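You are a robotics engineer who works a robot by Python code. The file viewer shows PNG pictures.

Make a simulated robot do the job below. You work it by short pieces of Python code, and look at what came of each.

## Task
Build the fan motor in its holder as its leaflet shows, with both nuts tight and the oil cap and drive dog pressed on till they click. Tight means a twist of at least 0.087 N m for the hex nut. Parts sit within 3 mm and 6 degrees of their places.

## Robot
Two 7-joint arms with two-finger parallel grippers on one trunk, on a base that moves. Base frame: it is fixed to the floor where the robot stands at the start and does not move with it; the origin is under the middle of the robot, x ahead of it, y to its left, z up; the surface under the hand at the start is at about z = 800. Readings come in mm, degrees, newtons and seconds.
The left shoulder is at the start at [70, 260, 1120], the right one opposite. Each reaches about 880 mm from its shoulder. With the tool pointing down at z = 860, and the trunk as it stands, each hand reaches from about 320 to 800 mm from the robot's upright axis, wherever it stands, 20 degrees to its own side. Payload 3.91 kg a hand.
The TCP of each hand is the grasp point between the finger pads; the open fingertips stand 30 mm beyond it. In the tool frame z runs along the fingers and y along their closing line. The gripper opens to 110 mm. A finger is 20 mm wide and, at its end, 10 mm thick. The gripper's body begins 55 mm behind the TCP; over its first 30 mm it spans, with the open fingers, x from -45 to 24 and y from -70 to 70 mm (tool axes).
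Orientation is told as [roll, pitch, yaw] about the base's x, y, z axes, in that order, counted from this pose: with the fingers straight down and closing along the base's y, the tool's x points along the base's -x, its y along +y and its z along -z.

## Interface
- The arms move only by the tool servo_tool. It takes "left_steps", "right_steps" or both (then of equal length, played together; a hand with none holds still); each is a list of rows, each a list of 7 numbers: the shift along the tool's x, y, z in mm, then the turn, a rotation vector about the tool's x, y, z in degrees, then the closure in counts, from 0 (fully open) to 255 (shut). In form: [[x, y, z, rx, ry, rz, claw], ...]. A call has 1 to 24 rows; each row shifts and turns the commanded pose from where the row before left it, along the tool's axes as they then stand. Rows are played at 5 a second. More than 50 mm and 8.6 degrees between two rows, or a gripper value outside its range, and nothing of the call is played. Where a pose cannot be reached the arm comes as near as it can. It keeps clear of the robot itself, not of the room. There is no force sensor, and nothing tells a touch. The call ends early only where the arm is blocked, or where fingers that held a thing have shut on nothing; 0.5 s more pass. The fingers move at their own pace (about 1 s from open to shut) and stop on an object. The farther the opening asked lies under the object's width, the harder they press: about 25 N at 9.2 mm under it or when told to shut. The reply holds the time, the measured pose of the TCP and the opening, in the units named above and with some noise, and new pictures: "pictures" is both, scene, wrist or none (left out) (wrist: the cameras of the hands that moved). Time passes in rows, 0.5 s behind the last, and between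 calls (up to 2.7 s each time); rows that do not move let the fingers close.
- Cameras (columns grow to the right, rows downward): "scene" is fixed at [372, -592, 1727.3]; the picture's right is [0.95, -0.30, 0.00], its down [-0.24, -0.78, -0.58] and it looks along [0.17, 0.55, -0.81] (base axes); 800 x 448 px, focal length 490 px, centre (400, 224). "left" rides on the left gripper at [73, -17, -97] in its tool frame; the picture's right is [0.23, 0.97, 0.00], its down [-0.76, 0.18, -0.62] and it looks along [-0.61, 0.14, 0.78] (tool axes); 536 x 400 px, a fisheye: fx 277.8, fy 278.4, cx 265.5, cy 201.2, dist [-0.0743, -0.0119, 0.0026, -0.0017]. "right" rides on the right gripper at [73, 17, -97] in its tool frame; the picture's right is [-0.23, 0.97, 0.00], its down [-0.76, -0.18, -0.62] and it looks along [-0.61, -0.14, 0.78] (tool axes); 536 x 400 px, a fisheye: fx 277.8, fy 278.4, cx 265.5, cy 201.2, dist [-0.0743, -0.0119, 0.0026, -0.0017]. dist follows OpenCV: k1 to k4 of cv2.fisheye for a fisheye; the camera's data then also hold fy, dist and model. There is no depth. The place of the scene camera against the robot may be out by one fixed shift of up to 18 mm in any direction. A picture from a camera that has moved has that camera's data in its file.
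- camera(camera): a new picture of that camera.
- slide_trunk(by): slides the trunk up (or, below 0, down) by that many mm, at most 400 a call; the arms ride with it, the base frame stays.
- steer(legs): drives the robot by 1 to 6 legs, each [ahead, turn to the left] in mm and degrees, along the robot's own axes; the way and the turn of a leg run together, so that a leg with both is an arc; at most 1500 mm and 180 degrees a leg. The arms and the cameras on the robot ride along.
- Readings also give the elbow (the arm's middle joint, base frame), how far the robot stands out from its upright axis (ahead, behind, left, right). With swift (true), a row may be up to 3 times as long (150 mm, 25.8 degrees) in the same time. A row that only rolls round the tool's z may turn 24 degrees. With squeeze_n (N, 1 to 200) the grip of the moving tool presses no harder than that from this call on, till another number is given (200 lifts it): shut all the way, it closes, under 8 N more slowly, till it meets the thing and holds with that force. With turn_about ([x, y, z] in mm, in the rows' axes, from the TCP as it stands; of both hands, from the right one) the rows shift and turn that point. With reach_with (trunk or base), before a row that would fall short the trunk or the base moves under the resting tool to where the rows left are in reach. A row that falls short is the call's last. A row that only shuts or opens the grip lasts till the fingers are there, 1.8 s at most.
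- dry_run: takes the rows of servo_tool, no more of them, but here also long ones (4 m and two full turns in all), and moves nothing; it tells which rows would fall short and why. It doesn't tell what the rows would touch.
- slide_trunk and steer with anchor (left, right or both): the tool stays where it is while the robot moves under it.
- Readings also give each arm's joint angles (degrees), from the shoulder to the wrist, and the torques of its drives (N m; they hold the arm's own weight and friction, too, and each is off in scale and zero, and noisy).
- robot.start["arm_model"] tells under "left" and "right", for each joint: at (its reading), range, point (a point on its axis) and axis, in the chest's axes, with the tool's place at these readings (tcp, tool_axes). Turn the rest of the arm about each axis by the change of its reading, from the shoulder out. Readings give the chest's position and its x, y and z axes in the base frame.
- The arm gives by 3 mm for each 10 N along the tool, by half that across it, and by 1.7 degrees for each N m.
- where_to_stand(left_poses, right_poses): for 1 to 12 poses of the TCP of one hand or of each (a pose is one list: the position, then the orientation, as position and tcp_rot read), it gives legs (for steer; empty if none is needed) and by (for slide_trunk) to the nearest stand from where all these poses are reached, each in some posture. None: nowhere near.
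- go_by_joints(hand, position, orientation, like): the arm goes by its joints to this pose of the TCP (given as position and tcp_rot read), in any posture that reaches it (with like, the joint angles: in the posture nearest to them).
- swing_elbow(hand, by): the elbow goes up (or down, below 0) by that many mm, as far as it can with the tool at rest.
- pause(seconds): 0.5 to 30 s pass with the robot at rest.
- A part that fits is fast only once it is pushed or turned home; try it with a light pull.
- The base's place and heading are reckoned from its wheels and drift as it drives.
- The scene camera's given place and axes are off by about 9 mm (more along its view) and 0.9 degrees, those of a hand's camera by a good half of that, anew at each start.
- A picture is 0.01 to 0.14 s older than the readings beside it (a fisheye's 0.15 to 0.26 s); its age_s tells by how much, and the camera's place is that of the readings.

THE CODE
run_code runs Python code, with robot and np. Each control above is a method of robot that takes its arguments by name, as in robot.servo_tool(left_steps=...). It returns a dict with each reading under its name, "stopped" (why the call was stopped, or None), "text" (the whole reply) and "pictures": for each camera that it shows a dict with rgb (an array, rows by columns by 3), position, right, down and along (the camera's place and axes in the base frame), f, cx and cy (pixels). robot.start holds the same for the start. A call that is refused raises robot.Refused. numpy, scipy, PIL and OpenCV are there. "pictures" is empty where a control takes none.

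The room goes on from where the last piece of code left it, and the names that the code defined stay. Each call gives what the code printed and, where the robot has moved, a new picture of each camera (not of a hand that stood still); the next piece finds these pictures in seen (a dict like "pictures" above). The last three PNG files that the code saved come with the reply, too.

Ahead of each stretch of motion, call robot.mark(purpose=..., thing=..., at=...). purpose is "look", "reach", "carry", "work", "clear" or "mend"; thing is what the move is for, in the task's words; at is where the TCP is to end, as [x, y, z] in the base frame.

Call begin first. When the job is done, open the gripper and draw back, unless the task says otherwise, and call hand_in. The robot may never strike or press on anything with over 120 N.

Request:
begin()

```text
The code runs in /workdir/runs/start0.
clock: 0.0
left_position: [575.1, 265.5, 1078.2]
left_tcp_rot: [0.1, 0.0, -0.1]
left_opening: 110.1
left_joint angles: [128.8, 23.2, -120.8, 80.5, -83.6, 36.8, 139.6]
left_joint torques: [21.27, -4.51, 7.3, -3.26, 0.01, -0.27, -0.06]
left_elbow: [359.0, 382.9, 1332.2]
right_position: [360.7, -142.6, 1065.1]
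right_tcp_rot: [0.2, -0.1, 0.0]
right_opening: 109.9
right_joint angles: [135.0, 24.5, -99.0, 132.6, -67.7, 36.3, -157.8]
right_joint torques: [17.31, -0.11, 3.68, -4.45, 0.4, -0.22, -0.03]
right_elbow: [324.8, -387.6, 1369.6]
trunk travel left (down, up): [-630.0, 310.0]
robot x, y, heading: [3.1, -0.2, 0.0]
stands out: [629.0, 284.0, 468.0, 457.0]
chest position: [0.5, 0.3, 1121.7]
chest axes: [[1.0, 0.0, -0.0002], [0.0, 1.0, 0.0], [0.0002, 0.0, 1.0]]
at 0 s; pictures: scene, right, left
```

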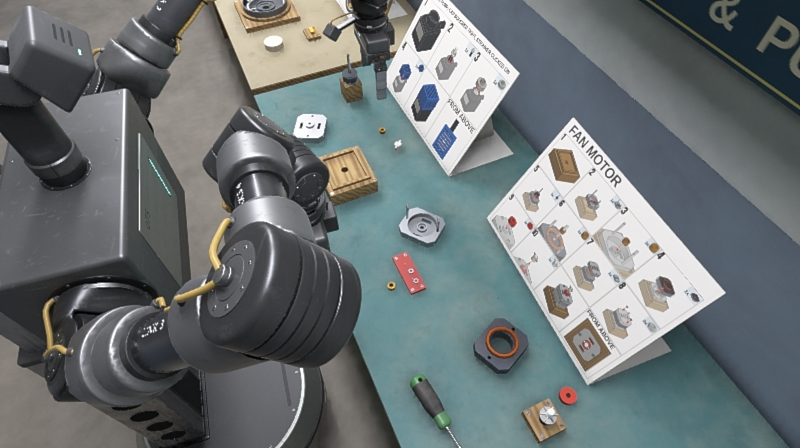

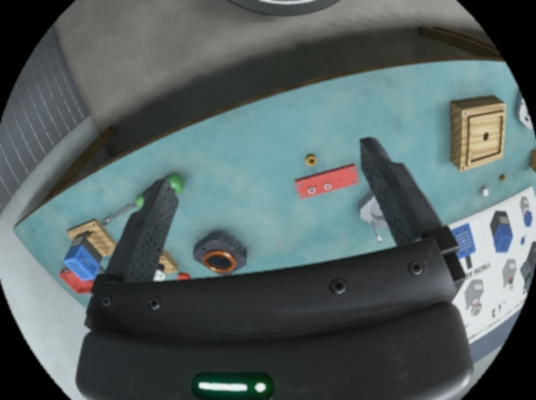

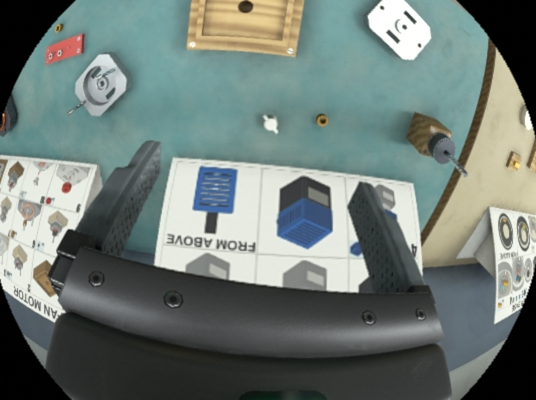

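```python
import cv2, numpy as np
from PIL import Image
print(robot.start.keys())
for k,v in robot.start['pictures'].items():
    print(k, {a:b for a,b in v.items() if a!='rgb'}, v['rgb'].shape)
print(robot.start['arm_model'])
sc=robot.start['pictures']['scene']['rgb']
def crop(im,x0,y0,x1,y1,s,name):
    c=im[y0:y1,x0:x1]
    c=cv2.resize(c,None,fx=s,fy=s,interpolation=cv2.INTER_CUBIC)
    Image.fromarray(c).save(name)
crop(sc,470,100,740,400,4,'a.png')
crop(sc,230,0,530,260,4,'b.png')
crop(sc,350,190,620,448,4,'c.png')
```

```text
dict_keys(['stopped', 'text', 'clock', 'left_position', 'left_tcp_rot', 'left_opening', 'left_joint angles', 'left_joint torques', 'left_elbow', 'right_position', 'right_tcp_rot', 'right_opening', 'right_joint angles', 'right_joint torques', 'right_elbow', 'trunk travel left (down, up)', 'robot x, y, heading', 'stands out', 'chest position', 'chest axes', 'pictures', 'arm_model'])
scene {'position': array([ 372. , -592. , 1727.3]), 'right': array([ 0.9543, -0.2988,  0.    ]), 'down': array([-0.2433, -0.777 , -0.5806]), 'along': array([ 0.1735,  0.5541, -0.8142]), 'f': 490.4, 'cx': 400.0, 'cy': 224.0, 'age_s': 0.039} (448, 800, 3)
right {'position': array([ 287. , -125.4, 1161.6]), 'right': array([0.2286, 0.9736, 0.0016]), 'down': array([ 0.7607, -0.1796,  0.6238]), 'along': array([ 0.6076, -0.1414, -0.7816]), 'f': 277.8, 'cx': 265.5, 'cy': 201.2, 'fy': 278.4, 'dist': array([-0.0743, -0.0119,  0.0026, -0.0017]), 'model': 'fisheye', 'age_s': 0.231} (400, 536, 3)
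left {'position': array([ 501.2,  249.2, 1175.6]), 'right': array([-0.2285,  0.9736, -0.0014]), 'down': array([0.7612, 0.1796, 0.6231]), 'along': array([ 0.6069,  0.1414, -0.7822]), 'f': 277.8, 'cx': 265.5, 'cy': 201.2, 'fy': 278.4, 'dist': array([-0.0743, -0.0119,  0.0026, -0.0017]), 'model': 'fisheye', 'age_s': 0.231} (400, 536, 3)
{'left': {'at': [128.85, 23.17, -120.79, 80.45, -83.65, 36.85, 139.57], 'range': [[-66.0, 170.0], [-23.0, 147.0], [-147.0, 147.0], [2.0, 144.0], [-84.0, 84.0], [-115.0, 115.0], [-172.0, 172.0]], 'point': [[69.8, 187.8, 0.1], [69.8, 260.1, 0.1], [151.1, 304.8, 65.6], [358.8, 384.5, 212.6], [539.0, 235.0, 210.7], [574.4, 265.2, 148.6], [574.4, 265.2, 93.6]], 'axis': [[0.0, -1.0, 0.0], [-0.6274, 0.0, 0.7787], [-0.7159, -0.3934, -0.5768], [0.3821, 0.4707, -0.7953], [-0.609, -0.519, -0.5998], [-0.6485, 0.7612, -0.0002], [-0.0002, 0.0001, 1.0]], 'slides': [False, False, False, False, False, False, False], 'tcp': [574.4, 265.1, -41.4], 'tool_axes': [[-1.0, 0.0001, -0.0002], [0.0001, 1.0, -0.0001], [0.0002, -0.0001, -1.0]]}, 'right': {'at': [134.97, 24.46, -99.04, 132.62, -67.66, 36.31, -157.75], 'range': [[-66.0, 170.0], [-23.0, 147.0], [-147.0, 147.0], [2.0, 144.0], [-84.0, 84.0], [-115.0, 115.0], [-172.0, 172.0]], 'point': [[69.8, -187.8, 0.1], [69.8, -260.2, 0.1], [142.9, -307.2, 73.1], [325.8, -389.0, 249.1], [316.1, -161.0, 196.8], [358.7, -143.5, 134.4], [358.8, -143.4, 79.4]], 'axis': [[0.0, -1.0, 0.0], [0.7069, 0.0, -0.7073], [0.6438, -0.4141, 0.6435], [-0.6521, 0.1429, 0.7445], [0.7448, 0.304, 0.594], [-0.3787, 0.9255, 0.0012], [0.0017, 0.002, -1.0]], 'slides': [False, False, False, False, False, False, False], 'tcp': [359.0, -143.1, -55.6], 'tool_axes': [[-1.0, -0.0001, -0.0017], [-0.0001, 1.0, 0.002], [0.0017, 0.002, -1.0]]}}
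at 0 s; pictures: a.png, b.png, c.png
```

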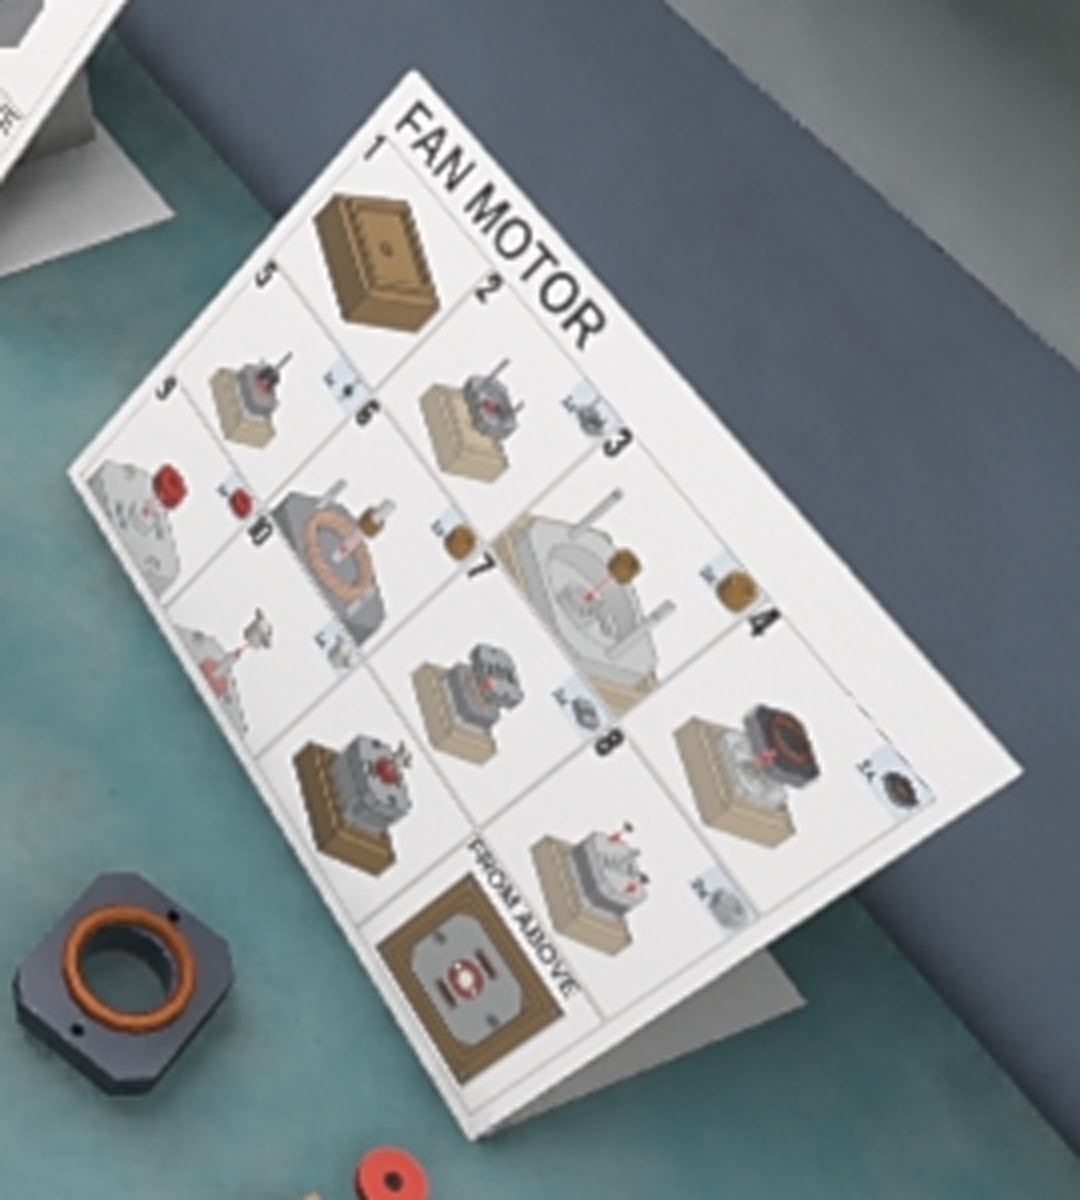

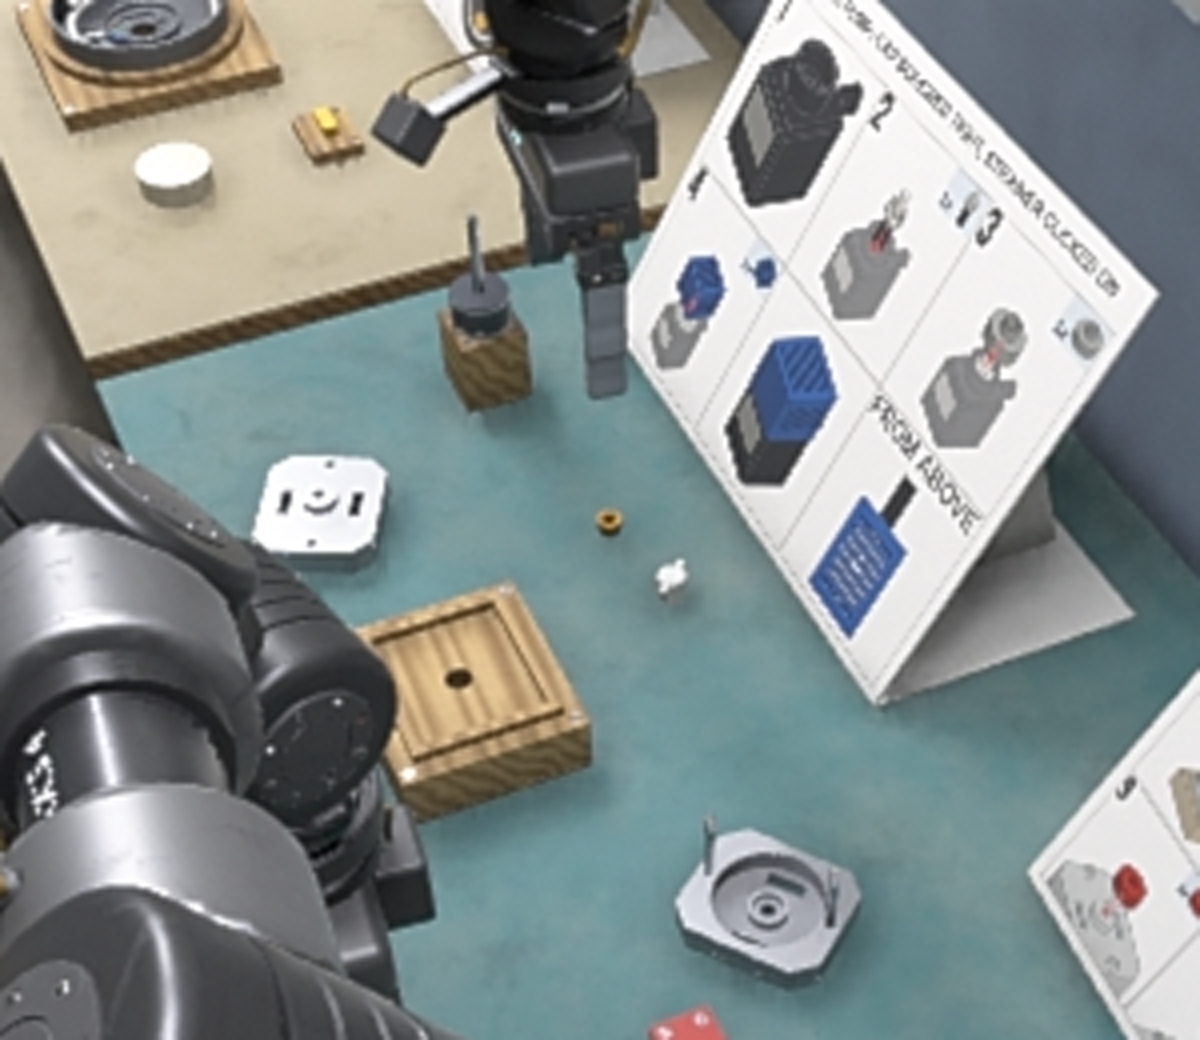

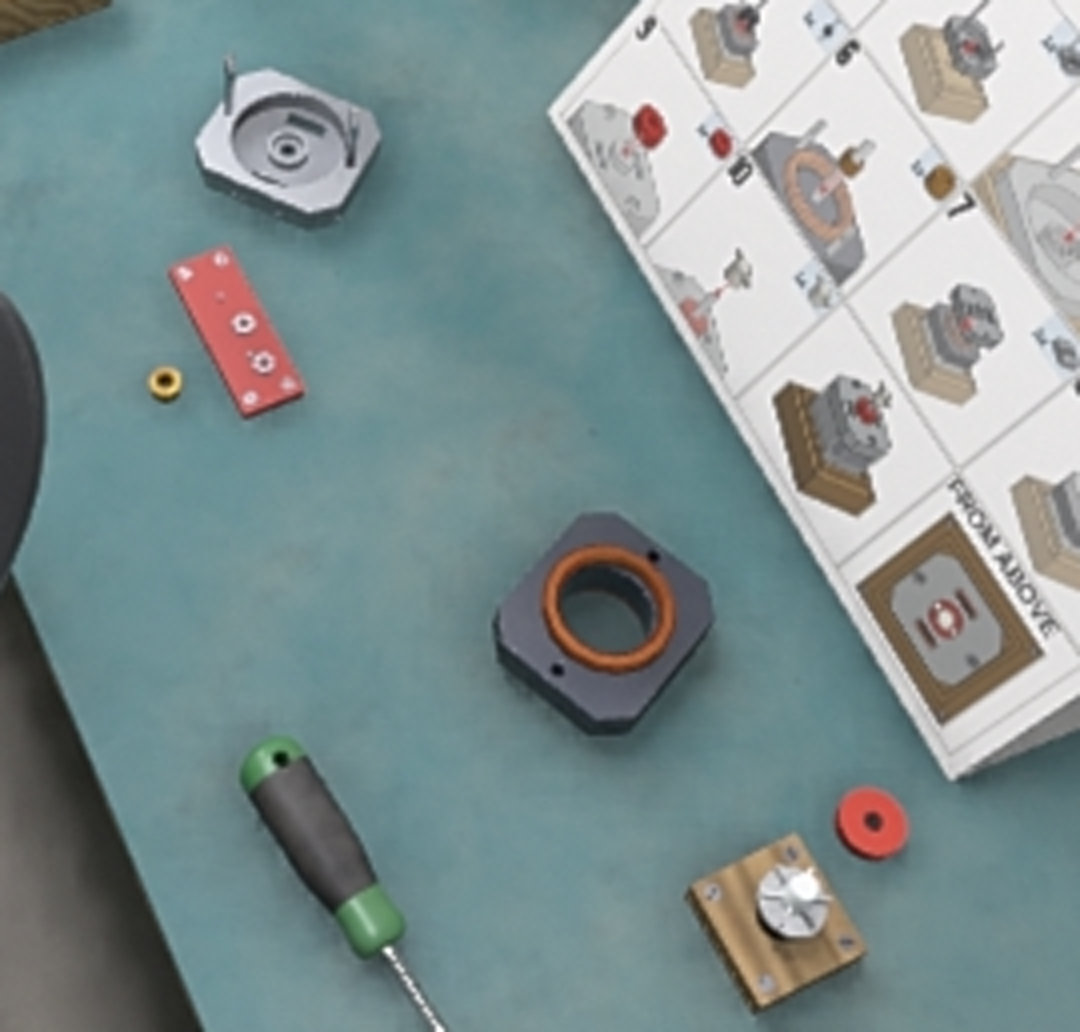

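```python
import time
from scipy.spatial.transform import Rotation as Rot
def grab(cam,n=1):
    ps=[robot.camera(camera=cam)['pictures'][cam] for _ in range(n)]
    p=dict(ps[-1])
    p['rgb']=np.mean([q['rgb'].astype(np.float32) for q in ps],0).round().astype(np.uint8)
    for k in ['position','right','down','along']:
        p[k]=np.mean([q[k] for q in ps],0)
    return p
t=time.time()
S0=grab('scene',10); L0=grab('left',6); R0=grab('right',6)
print(time.time()-t)
r=robot.camera(camera='left'); print(r['text'])
src=np.float32([[470+412/4,100+68/4],[470+1023/4,100+771/4],[470+474/4,100+1140/4],[470+68/4,100+470/4]])
W,H=1600,1200
M=cv2.getPerspectiveTransform(src-0.375,np.float32([[0,0],[W,0],[W,H],[0,H]]))
o=cv2.warpPerspective(S0['rgb'],M,(W,H),flags=cv2.INTER_LANCZOS4)
Image.fromarray(o).save('a.png')
crop(L0['rgb'],0,0,536,300,3,'b.png')
crop(R0['rgb'],0,50,536,330,3,'c.png')
```

```text
8.786108493804932
taken
at 0 s; pictures: a.png, b.png, c.png
```

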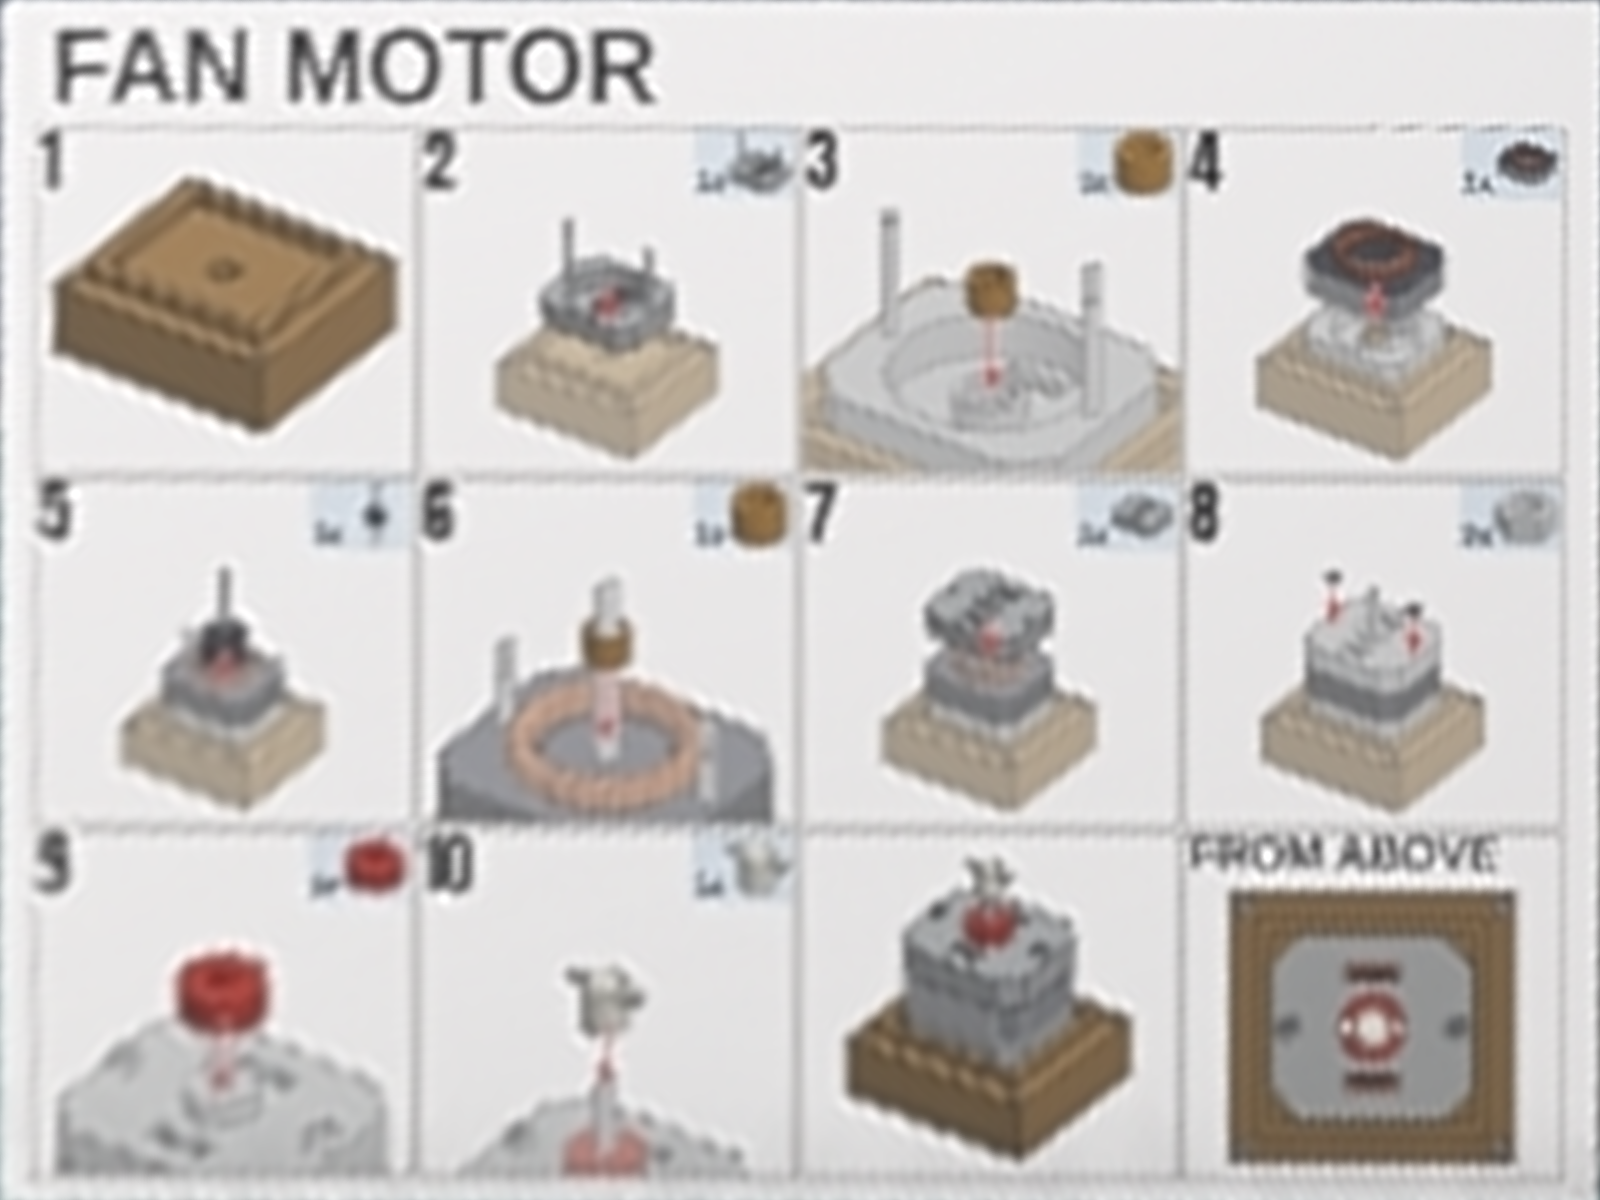

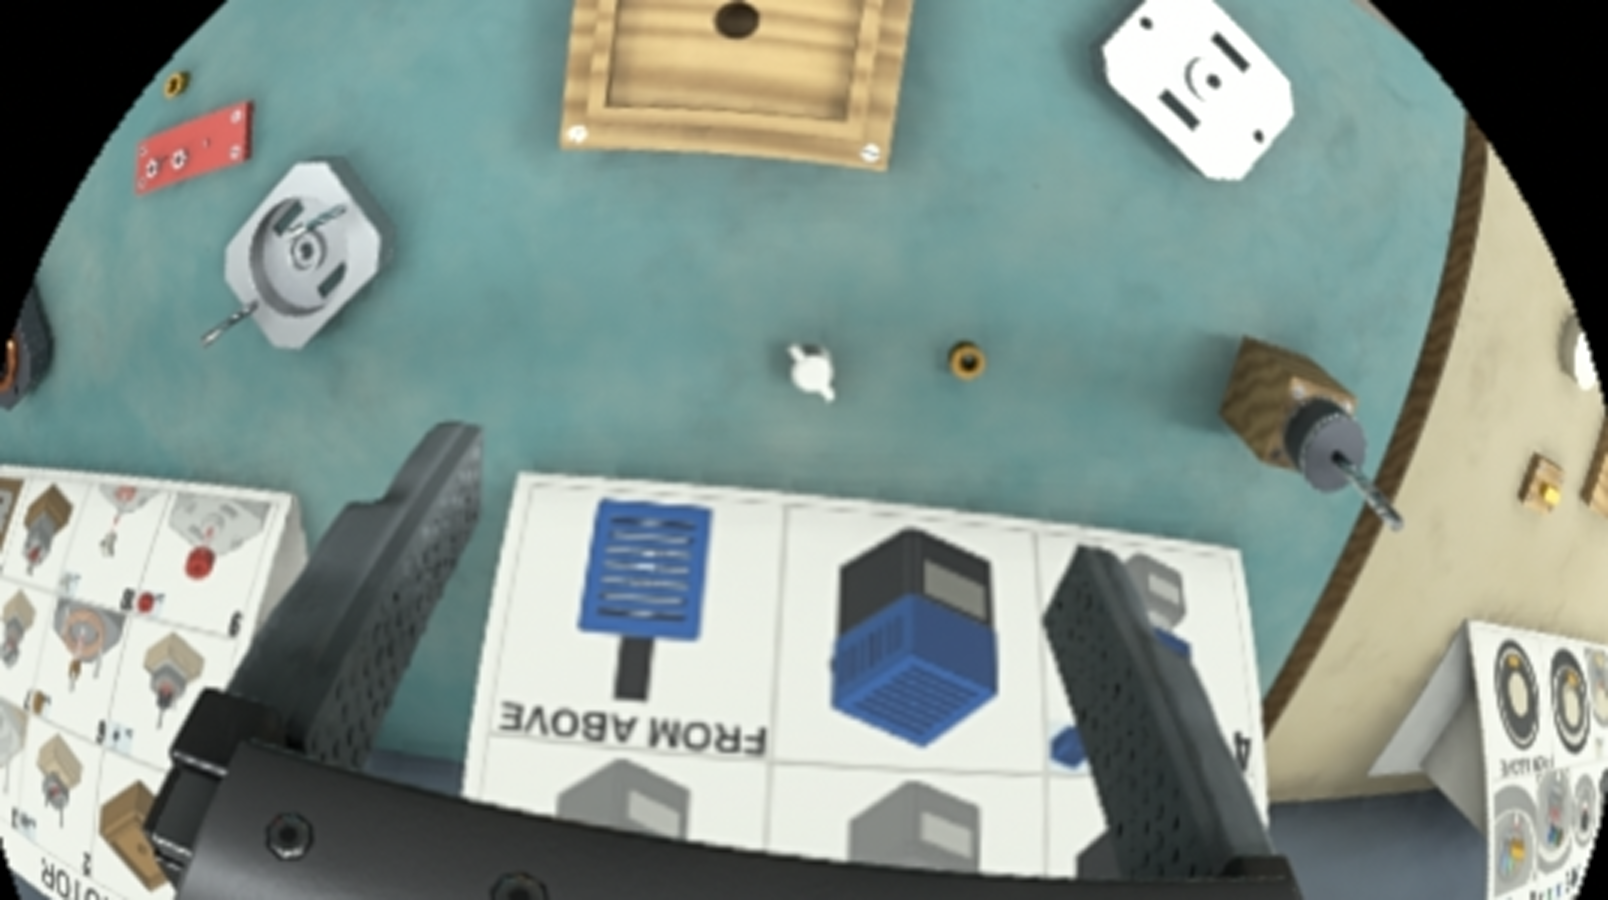

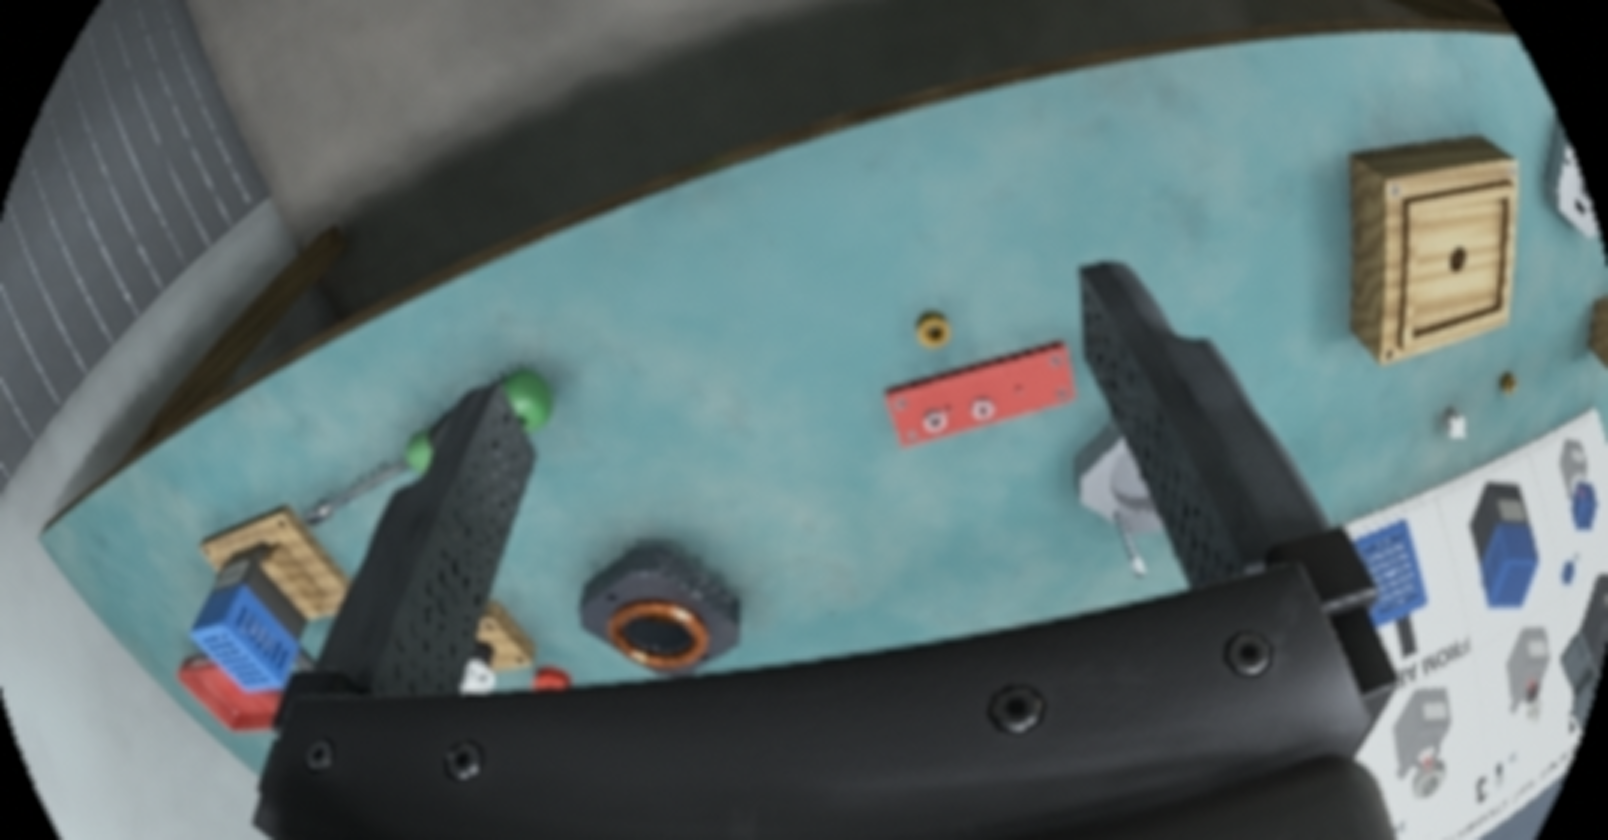

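```python
np.set_printoptions(precision=2,suppress=True,linewidth=160)
def camR(p):
    R=np.stack([p['right'],p['down'],p['along']],1)
    u,s,vt=np.linalg.svd(R); return u@vt
def proj(p,X):
    X=np.asarray(X,float); c=(X-p['position'])@camR(p)
    if p.get('model')=='fisheye':
        r=np.hypot(c[...,0],c[...,1]); th=np.arctan2(r,c[...,2]); k=p['dist']
        td=th*(1+k[0]*th**2+k[1]*th**4+k[2]*th**6+k[3]*th**8)
        s=td/np.maximum(r,1e-9)
        return np.stack([p['cx']+p['f']*s*c[...,0],p['cy']+p['fy']*s*c[...,1]],-1)
    return np.stack([p['cx']+p['f']*c[...,0]/c[...,2],p['cy']+p['f']*c[...,1]/c[...,2]],-1)
def ray(p,uv):
    uv=np.asarray(uv,float)
    x=(uv[...,0]-p['cx'])/p['f']; y=(uv[...,1]-p['cy'])/p.get('fy',p['f'])
    if p.get('model')=='fisheye':
        td=np.hypot(x,y); th=td.copy(); k=p['dist']
        for _ in range(15):
            f=th*(1+k[0]*th**2+k[1]*th**4+k[2]*th**6+k[3]*th**8)-td
            th=th-f/(1+3*k[0]*th**2+5*k[1]*th**4+7*k[2]*th**6+9*k[3]*th**8)
        s=np.sin(th)/np.maximum(td,1e-9)
        c=np.stack([x*s,y*s,np.cos(th)],-1)
    else:
        c=np.stack([x,y,np.ones_like(x)],-1); c/=np.linalg.norm(c,axis=-1,keepdims=True)
    return c@camR(p).T
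def onz(p,uv,z):
    d=ray(p,uv); t=(z-p['position'][2])/d[...,2]
    return p['position']+d*t[...,None]
def tri(obs):
    A=np.zeros((3,3));b=np.zeros(3)
    for p,uv in obs:
        d=ray(p,uv);M=np.eye(3)-np.outer(d,d);A+=M;b+=M@p['position']
    X=np.linalg.solve(A,b)
    return X,[np.round(proj(p,X)-uv,1).tolist() for p,uv in obs]
def ortho(p,x0,x1,y0,y1,z,s,name=None,grid=10):
    # picture up = +x, left = +y
    xs=np.arange(x1,x0,-1/s); ys=np.arange(y1,y0,-1/s)
    X=np.stack(list(np.meshgrid(xs,ys,indexing='ij'))+[np.full((len(xs),len(ys)),float(z))],-1)
    uv=proj(p,X).astype(np.float32)
    o=cv2.remap(p['rgb'],uv[...,0],uv[...,1],cv2.INTER_CUBIC)
    if grid:
        g=o.copy()
        for x in range(int(np.ceil(x0/grid)*grid),int(x1)+1,grid):
            r=int(round((x1-x)*s)); cv2.line(g,(0,r),(o.shape[1],r),(255,255,0),1)
        for y in range(int(np.ceil(y0/grid)*grid),int(y1)+1,grid):
            c=int(round((y1-y)*s)); cv2.line(g,(c,0),(c,o.shape[0]),(255,255,0),1)
        o=cv2.addWeighted(o,0.75,g,0.25,0)
        for x in range(int(np.ceil(x0/grid)*grid),int(x1)+1,grid):
            r=int(round((x1-x)*s)); cv2.putText(o,str(x),(2,r-2),0,0.4,(255,0,255),1)
        for y in range(int(np.ceil(y0/grid)*grid),int(y1)+1,grid):
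            c=int(round((y1-y)*s)); cv2.putText(o,str(y),(c+2,12),0,0.4,(255,0,255),1)
    if name: Image.fromarray(o).save(name)
    return o
def zoom(p,u,v,h,s,name=None,pts=None,tick=10,hv=None):
    # enlarged crop with pixel ticks (pixel centres at integers)
    hv=hv or h
    us=np.arange(u-h,u+h,1/s); vs=np.arange(v-hv,v+hv,1/s)
    U,V=np.meshgrid(us,vs)
    o=cv2.remap(p['rgb'],U.astype(np.float32),V.astype(np.float32),cv2.INTER_CUBIC)
    for a in range(int(np.ceil((u-h)/tick)*tick),int(u+h),tick):
        c=int(round((a-u+h)*s)); cv2.line(o,(c,0),(c,8),(255,0,255),1); cv2.putText(o,str(a),(c+2,18),0,0.4,(255,0,255),1)
        for b in range(int(np.ceil((v-hv)/tick)*tick),int(v+hv),tick):
            r=int(round((b-v+hv)*s)); cv2.circle(o,(c,r),1,(255,0,255),-1)
    for b in range(int(np.ceil((v-hv)/tick)*tick),int(v+hv),tick):
        r=int(round((b-v+hv)*s)); cv2.line(o,(0,r),(8,r),(255,0,255),1); cv2.putText(o,str(b),(10,r+4),0,0.4,(255,0,255),1)
    if pts is not None:
        cols=[(255,0,0),(0,255,0),(0,0,255),(255,255,0),(0,255,255)]
        for i,P in enumerate(pts):
            P=np.asarray(P,float)
            q=proj(p,P.reshape(-1,3)) if P.shape[-1]==3 else P.reshape(-1,2)
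            for a,b in q:
                cv2.circle(o,(int(round((a-u+h)*s)),int(round((b-v+hv)*s))),1,cols[i%5],-1)
    if name: Image.fromarray(o).save(name)
    return o
def tile(ims,nc,name):
    h=max(i.shape[0] for i in ims); w=max(i.shape[1] for i in ims)
    nr=(len(ims)+nc-1)//nc
    o=np.zeros((nr*(h+4),nc*(w+4),3),np.uint8)
    for k,i in enumerate(ims):
        r,c=divmod(k,nc); o[r*(h+4):r*(h+4)+i.shape[0],c*(w+4):c*(w+4)+i.shape[1]]=i
    Image.fromarray(o).save(name)
ortho(S0,300,900,-650,600,800,1.3,'a.png',50)
tile([zoom(S0,u,v,20,9) for u,v in [(344,170),(382,130),(398,144),(391,286),(413,276),(422,227),(310,126),(350,75)]],4,'b.png')
tile([zoom(L0,u,v,20,9) for u,v in [(245,20),(322,120),(270,124),(58,28),(55,54),(102,83),(404,27),(446,152)]]+[zoom(R0,u,v,20,9) for u,v in [(486,136),(502,177),(485,191),(311,160),(320,188)]],4,'c.png')
```

```text
at 0 s; pictures: a.png, b.png, c.png
```

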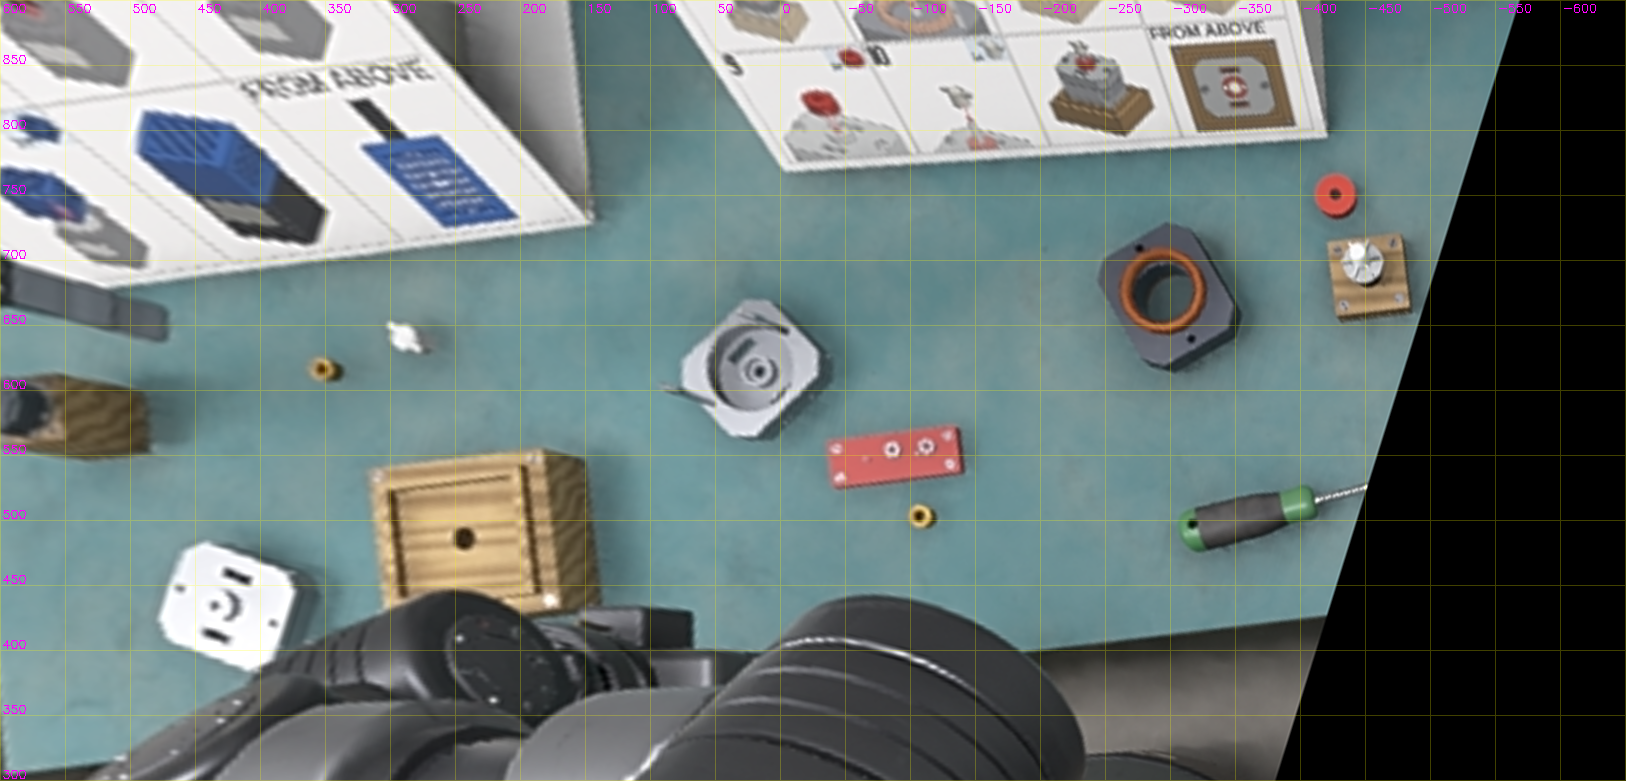

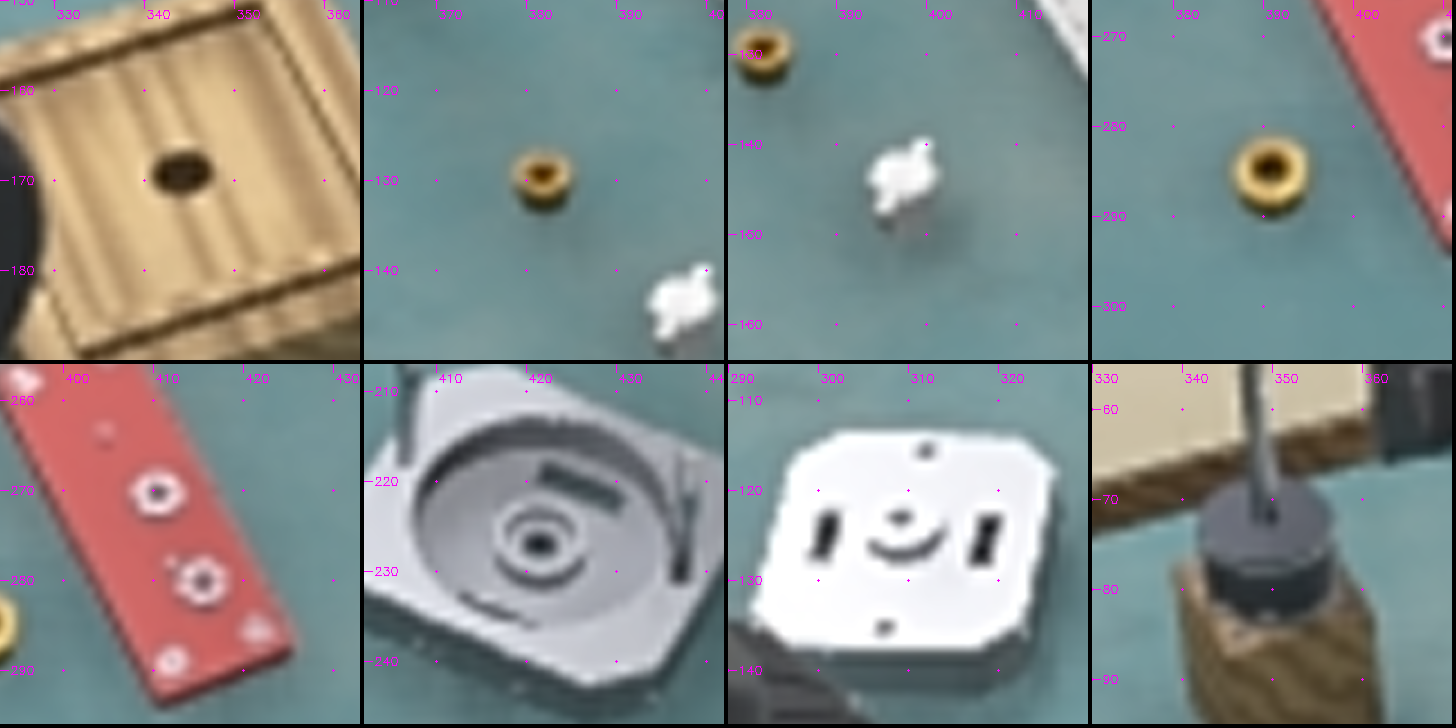

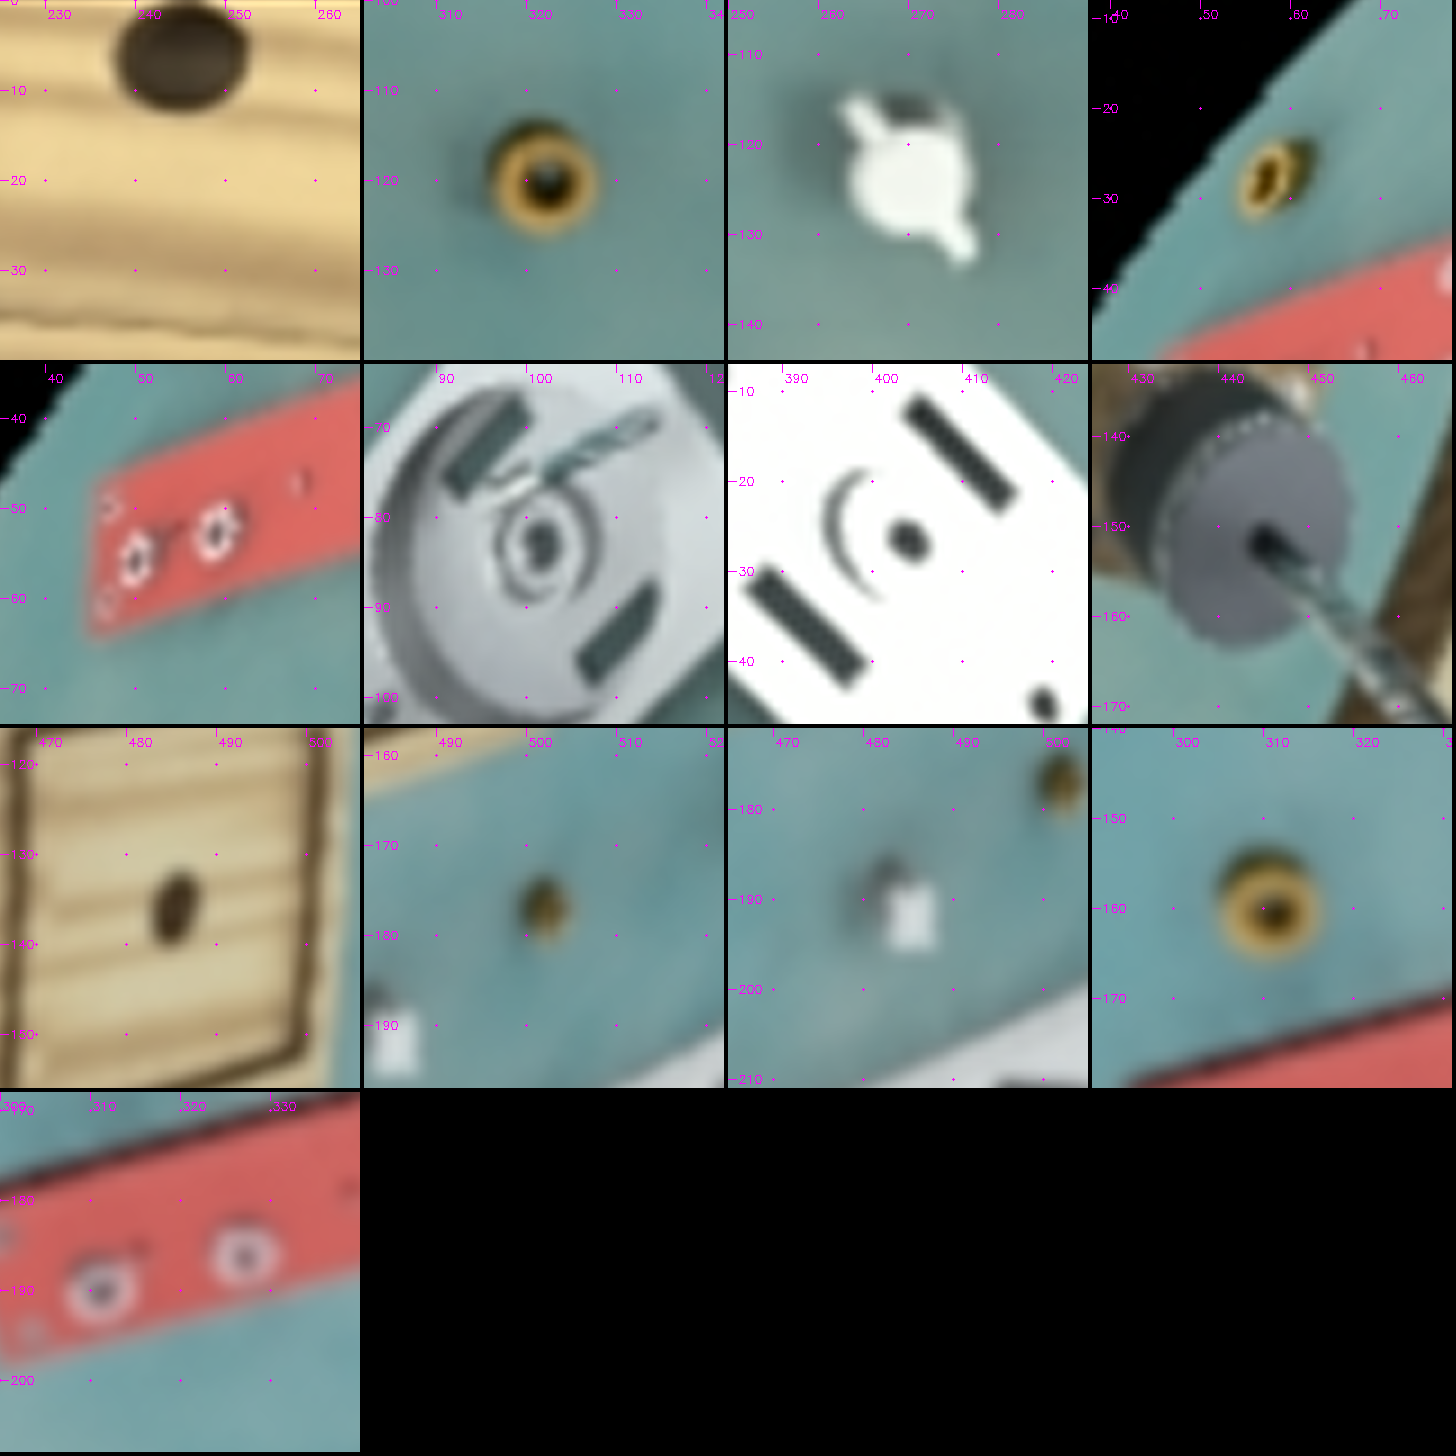

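```python
F0={'hole':{'S':(344.2,169.1),'L':(245.0,6.3),'R':(485.4,136.1)},
'spL':{'S':(381.8,129.3),'L':(322.2,120.6),'R':(502.6,177.8)},
'dog':{'S':(397.4,143.3),'L':(270.1,124.0),'R':(485.3,192.0)},
'spR':{'S':(390.8,285.0),'L':(56.9,28.2),'R':(311.0,160.6)},
'nut1':{'S':(410.5,270.3),'L':(59.0,52.8),'R':(327.2,186.3)},
'nut2':{'S':(415.4,280.1),'L':(50.0,55.6),'R':(311.2,190.2)},
'rs_c':{'S':(421.4,226.9),'L':(101.8,83.2)},
'fs_c':{'S':(309.1,123.0),'L':(404.0,26.5)},
'fs_h':{'S':(311.9,115.6),'L':(419.0,44.8)},
'rot':{'S':(349.3,72.2),'L':(444.6,151.4)},
}
P0={'S':S0,'L':L0,'R':R0}
for k,v in F0.items():
    print(k,tri([(P0[c],np.array(u)) for c,u in v.items()]), tri([(P0[c],np.array(u)) for c,u in v.items() if c!='S']) if len(v)==3 else '')
ortho(L0,350,720,-150,600,810,2,'a.png',50)
ortho(R0,350,800,-600,300,805,1.7,'b.png',50)
tile([zoom(S0,545,415,30,10),zoom(S0,500,346,35,9),zoom(S0,350,75,30,10),zoom(L0,438,144,38,8)],2,'c.png')
```

```text
hole (array([485.59, 219.23, 832.55]), [[0.9, -1.8], [-0.8, -0.9], [-1.2, -1.8]]) (array([487.14, 220.44, 835.8 ]), [[-0.3, 0.2], [0.1, -0.2]])
spL (array([623.14, 360.52, 799.52]), [[1.6, -2.3], [-1.2, -2.8], [-0.4, -1.4]]) (array([626.89, 363.36, 800.22]), [[-0.1, 0.1], [0.0, -0.1]])
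dog (array([644.43, 287.86, 808.44]), [[1.5, -2.0], [-0.8, -2.7], [-0.4, -1.1]]) (array([647.74, 289.98, 809.17]), [[0.1, -0.2], [-0.0, 0.1]])
spR (array([ 503.6, -109. ,  807.2]), [[0.4, -1.1], [1.0, -1.2], [-1.9, 0.7]]) (array([ 503.74, -107.04,  809.77]), [[0.8, -1.1], [-0.4, 1.5]])
nut1 (array([554.4 , -89.24, 809.84]), [[0.6, -1.0], [0.9, -1.5], [-1.4, 0.7]]) (array([554.84, -87.87, 811.54]), [[0.8, -1.1], [-0.4, 1.4]])
nut2 (array([ 556.36, -115.65,  810.36]), [[0.4, -0.9], [1.0, -1.4], [-1.4, 0.9]]) (array([ 556.54, -114.31,  812.  ]), [[0.8, -1.2], [-0.4, 1.5]])
rs_c (array([616.66,  14.77, 803.58]), [[1.2, -0.6], [0.3, -1.9]]) 
fs_c (array([434.34, 439.35, 796.5 ]), [[-0.1, -0.0], [-0.1, 0.1]]) 
fs_h (array([448.72, 481.85, 782.61]), [[-0.1, -0.0], [-0.1, 0.1]]) 
rot (array([589.8 , 577.08, 831.2 ]), [[1.7, -1.0], [0.5, -3.3]])
at 0 s; pictures: a.png, b.png, c.png
```

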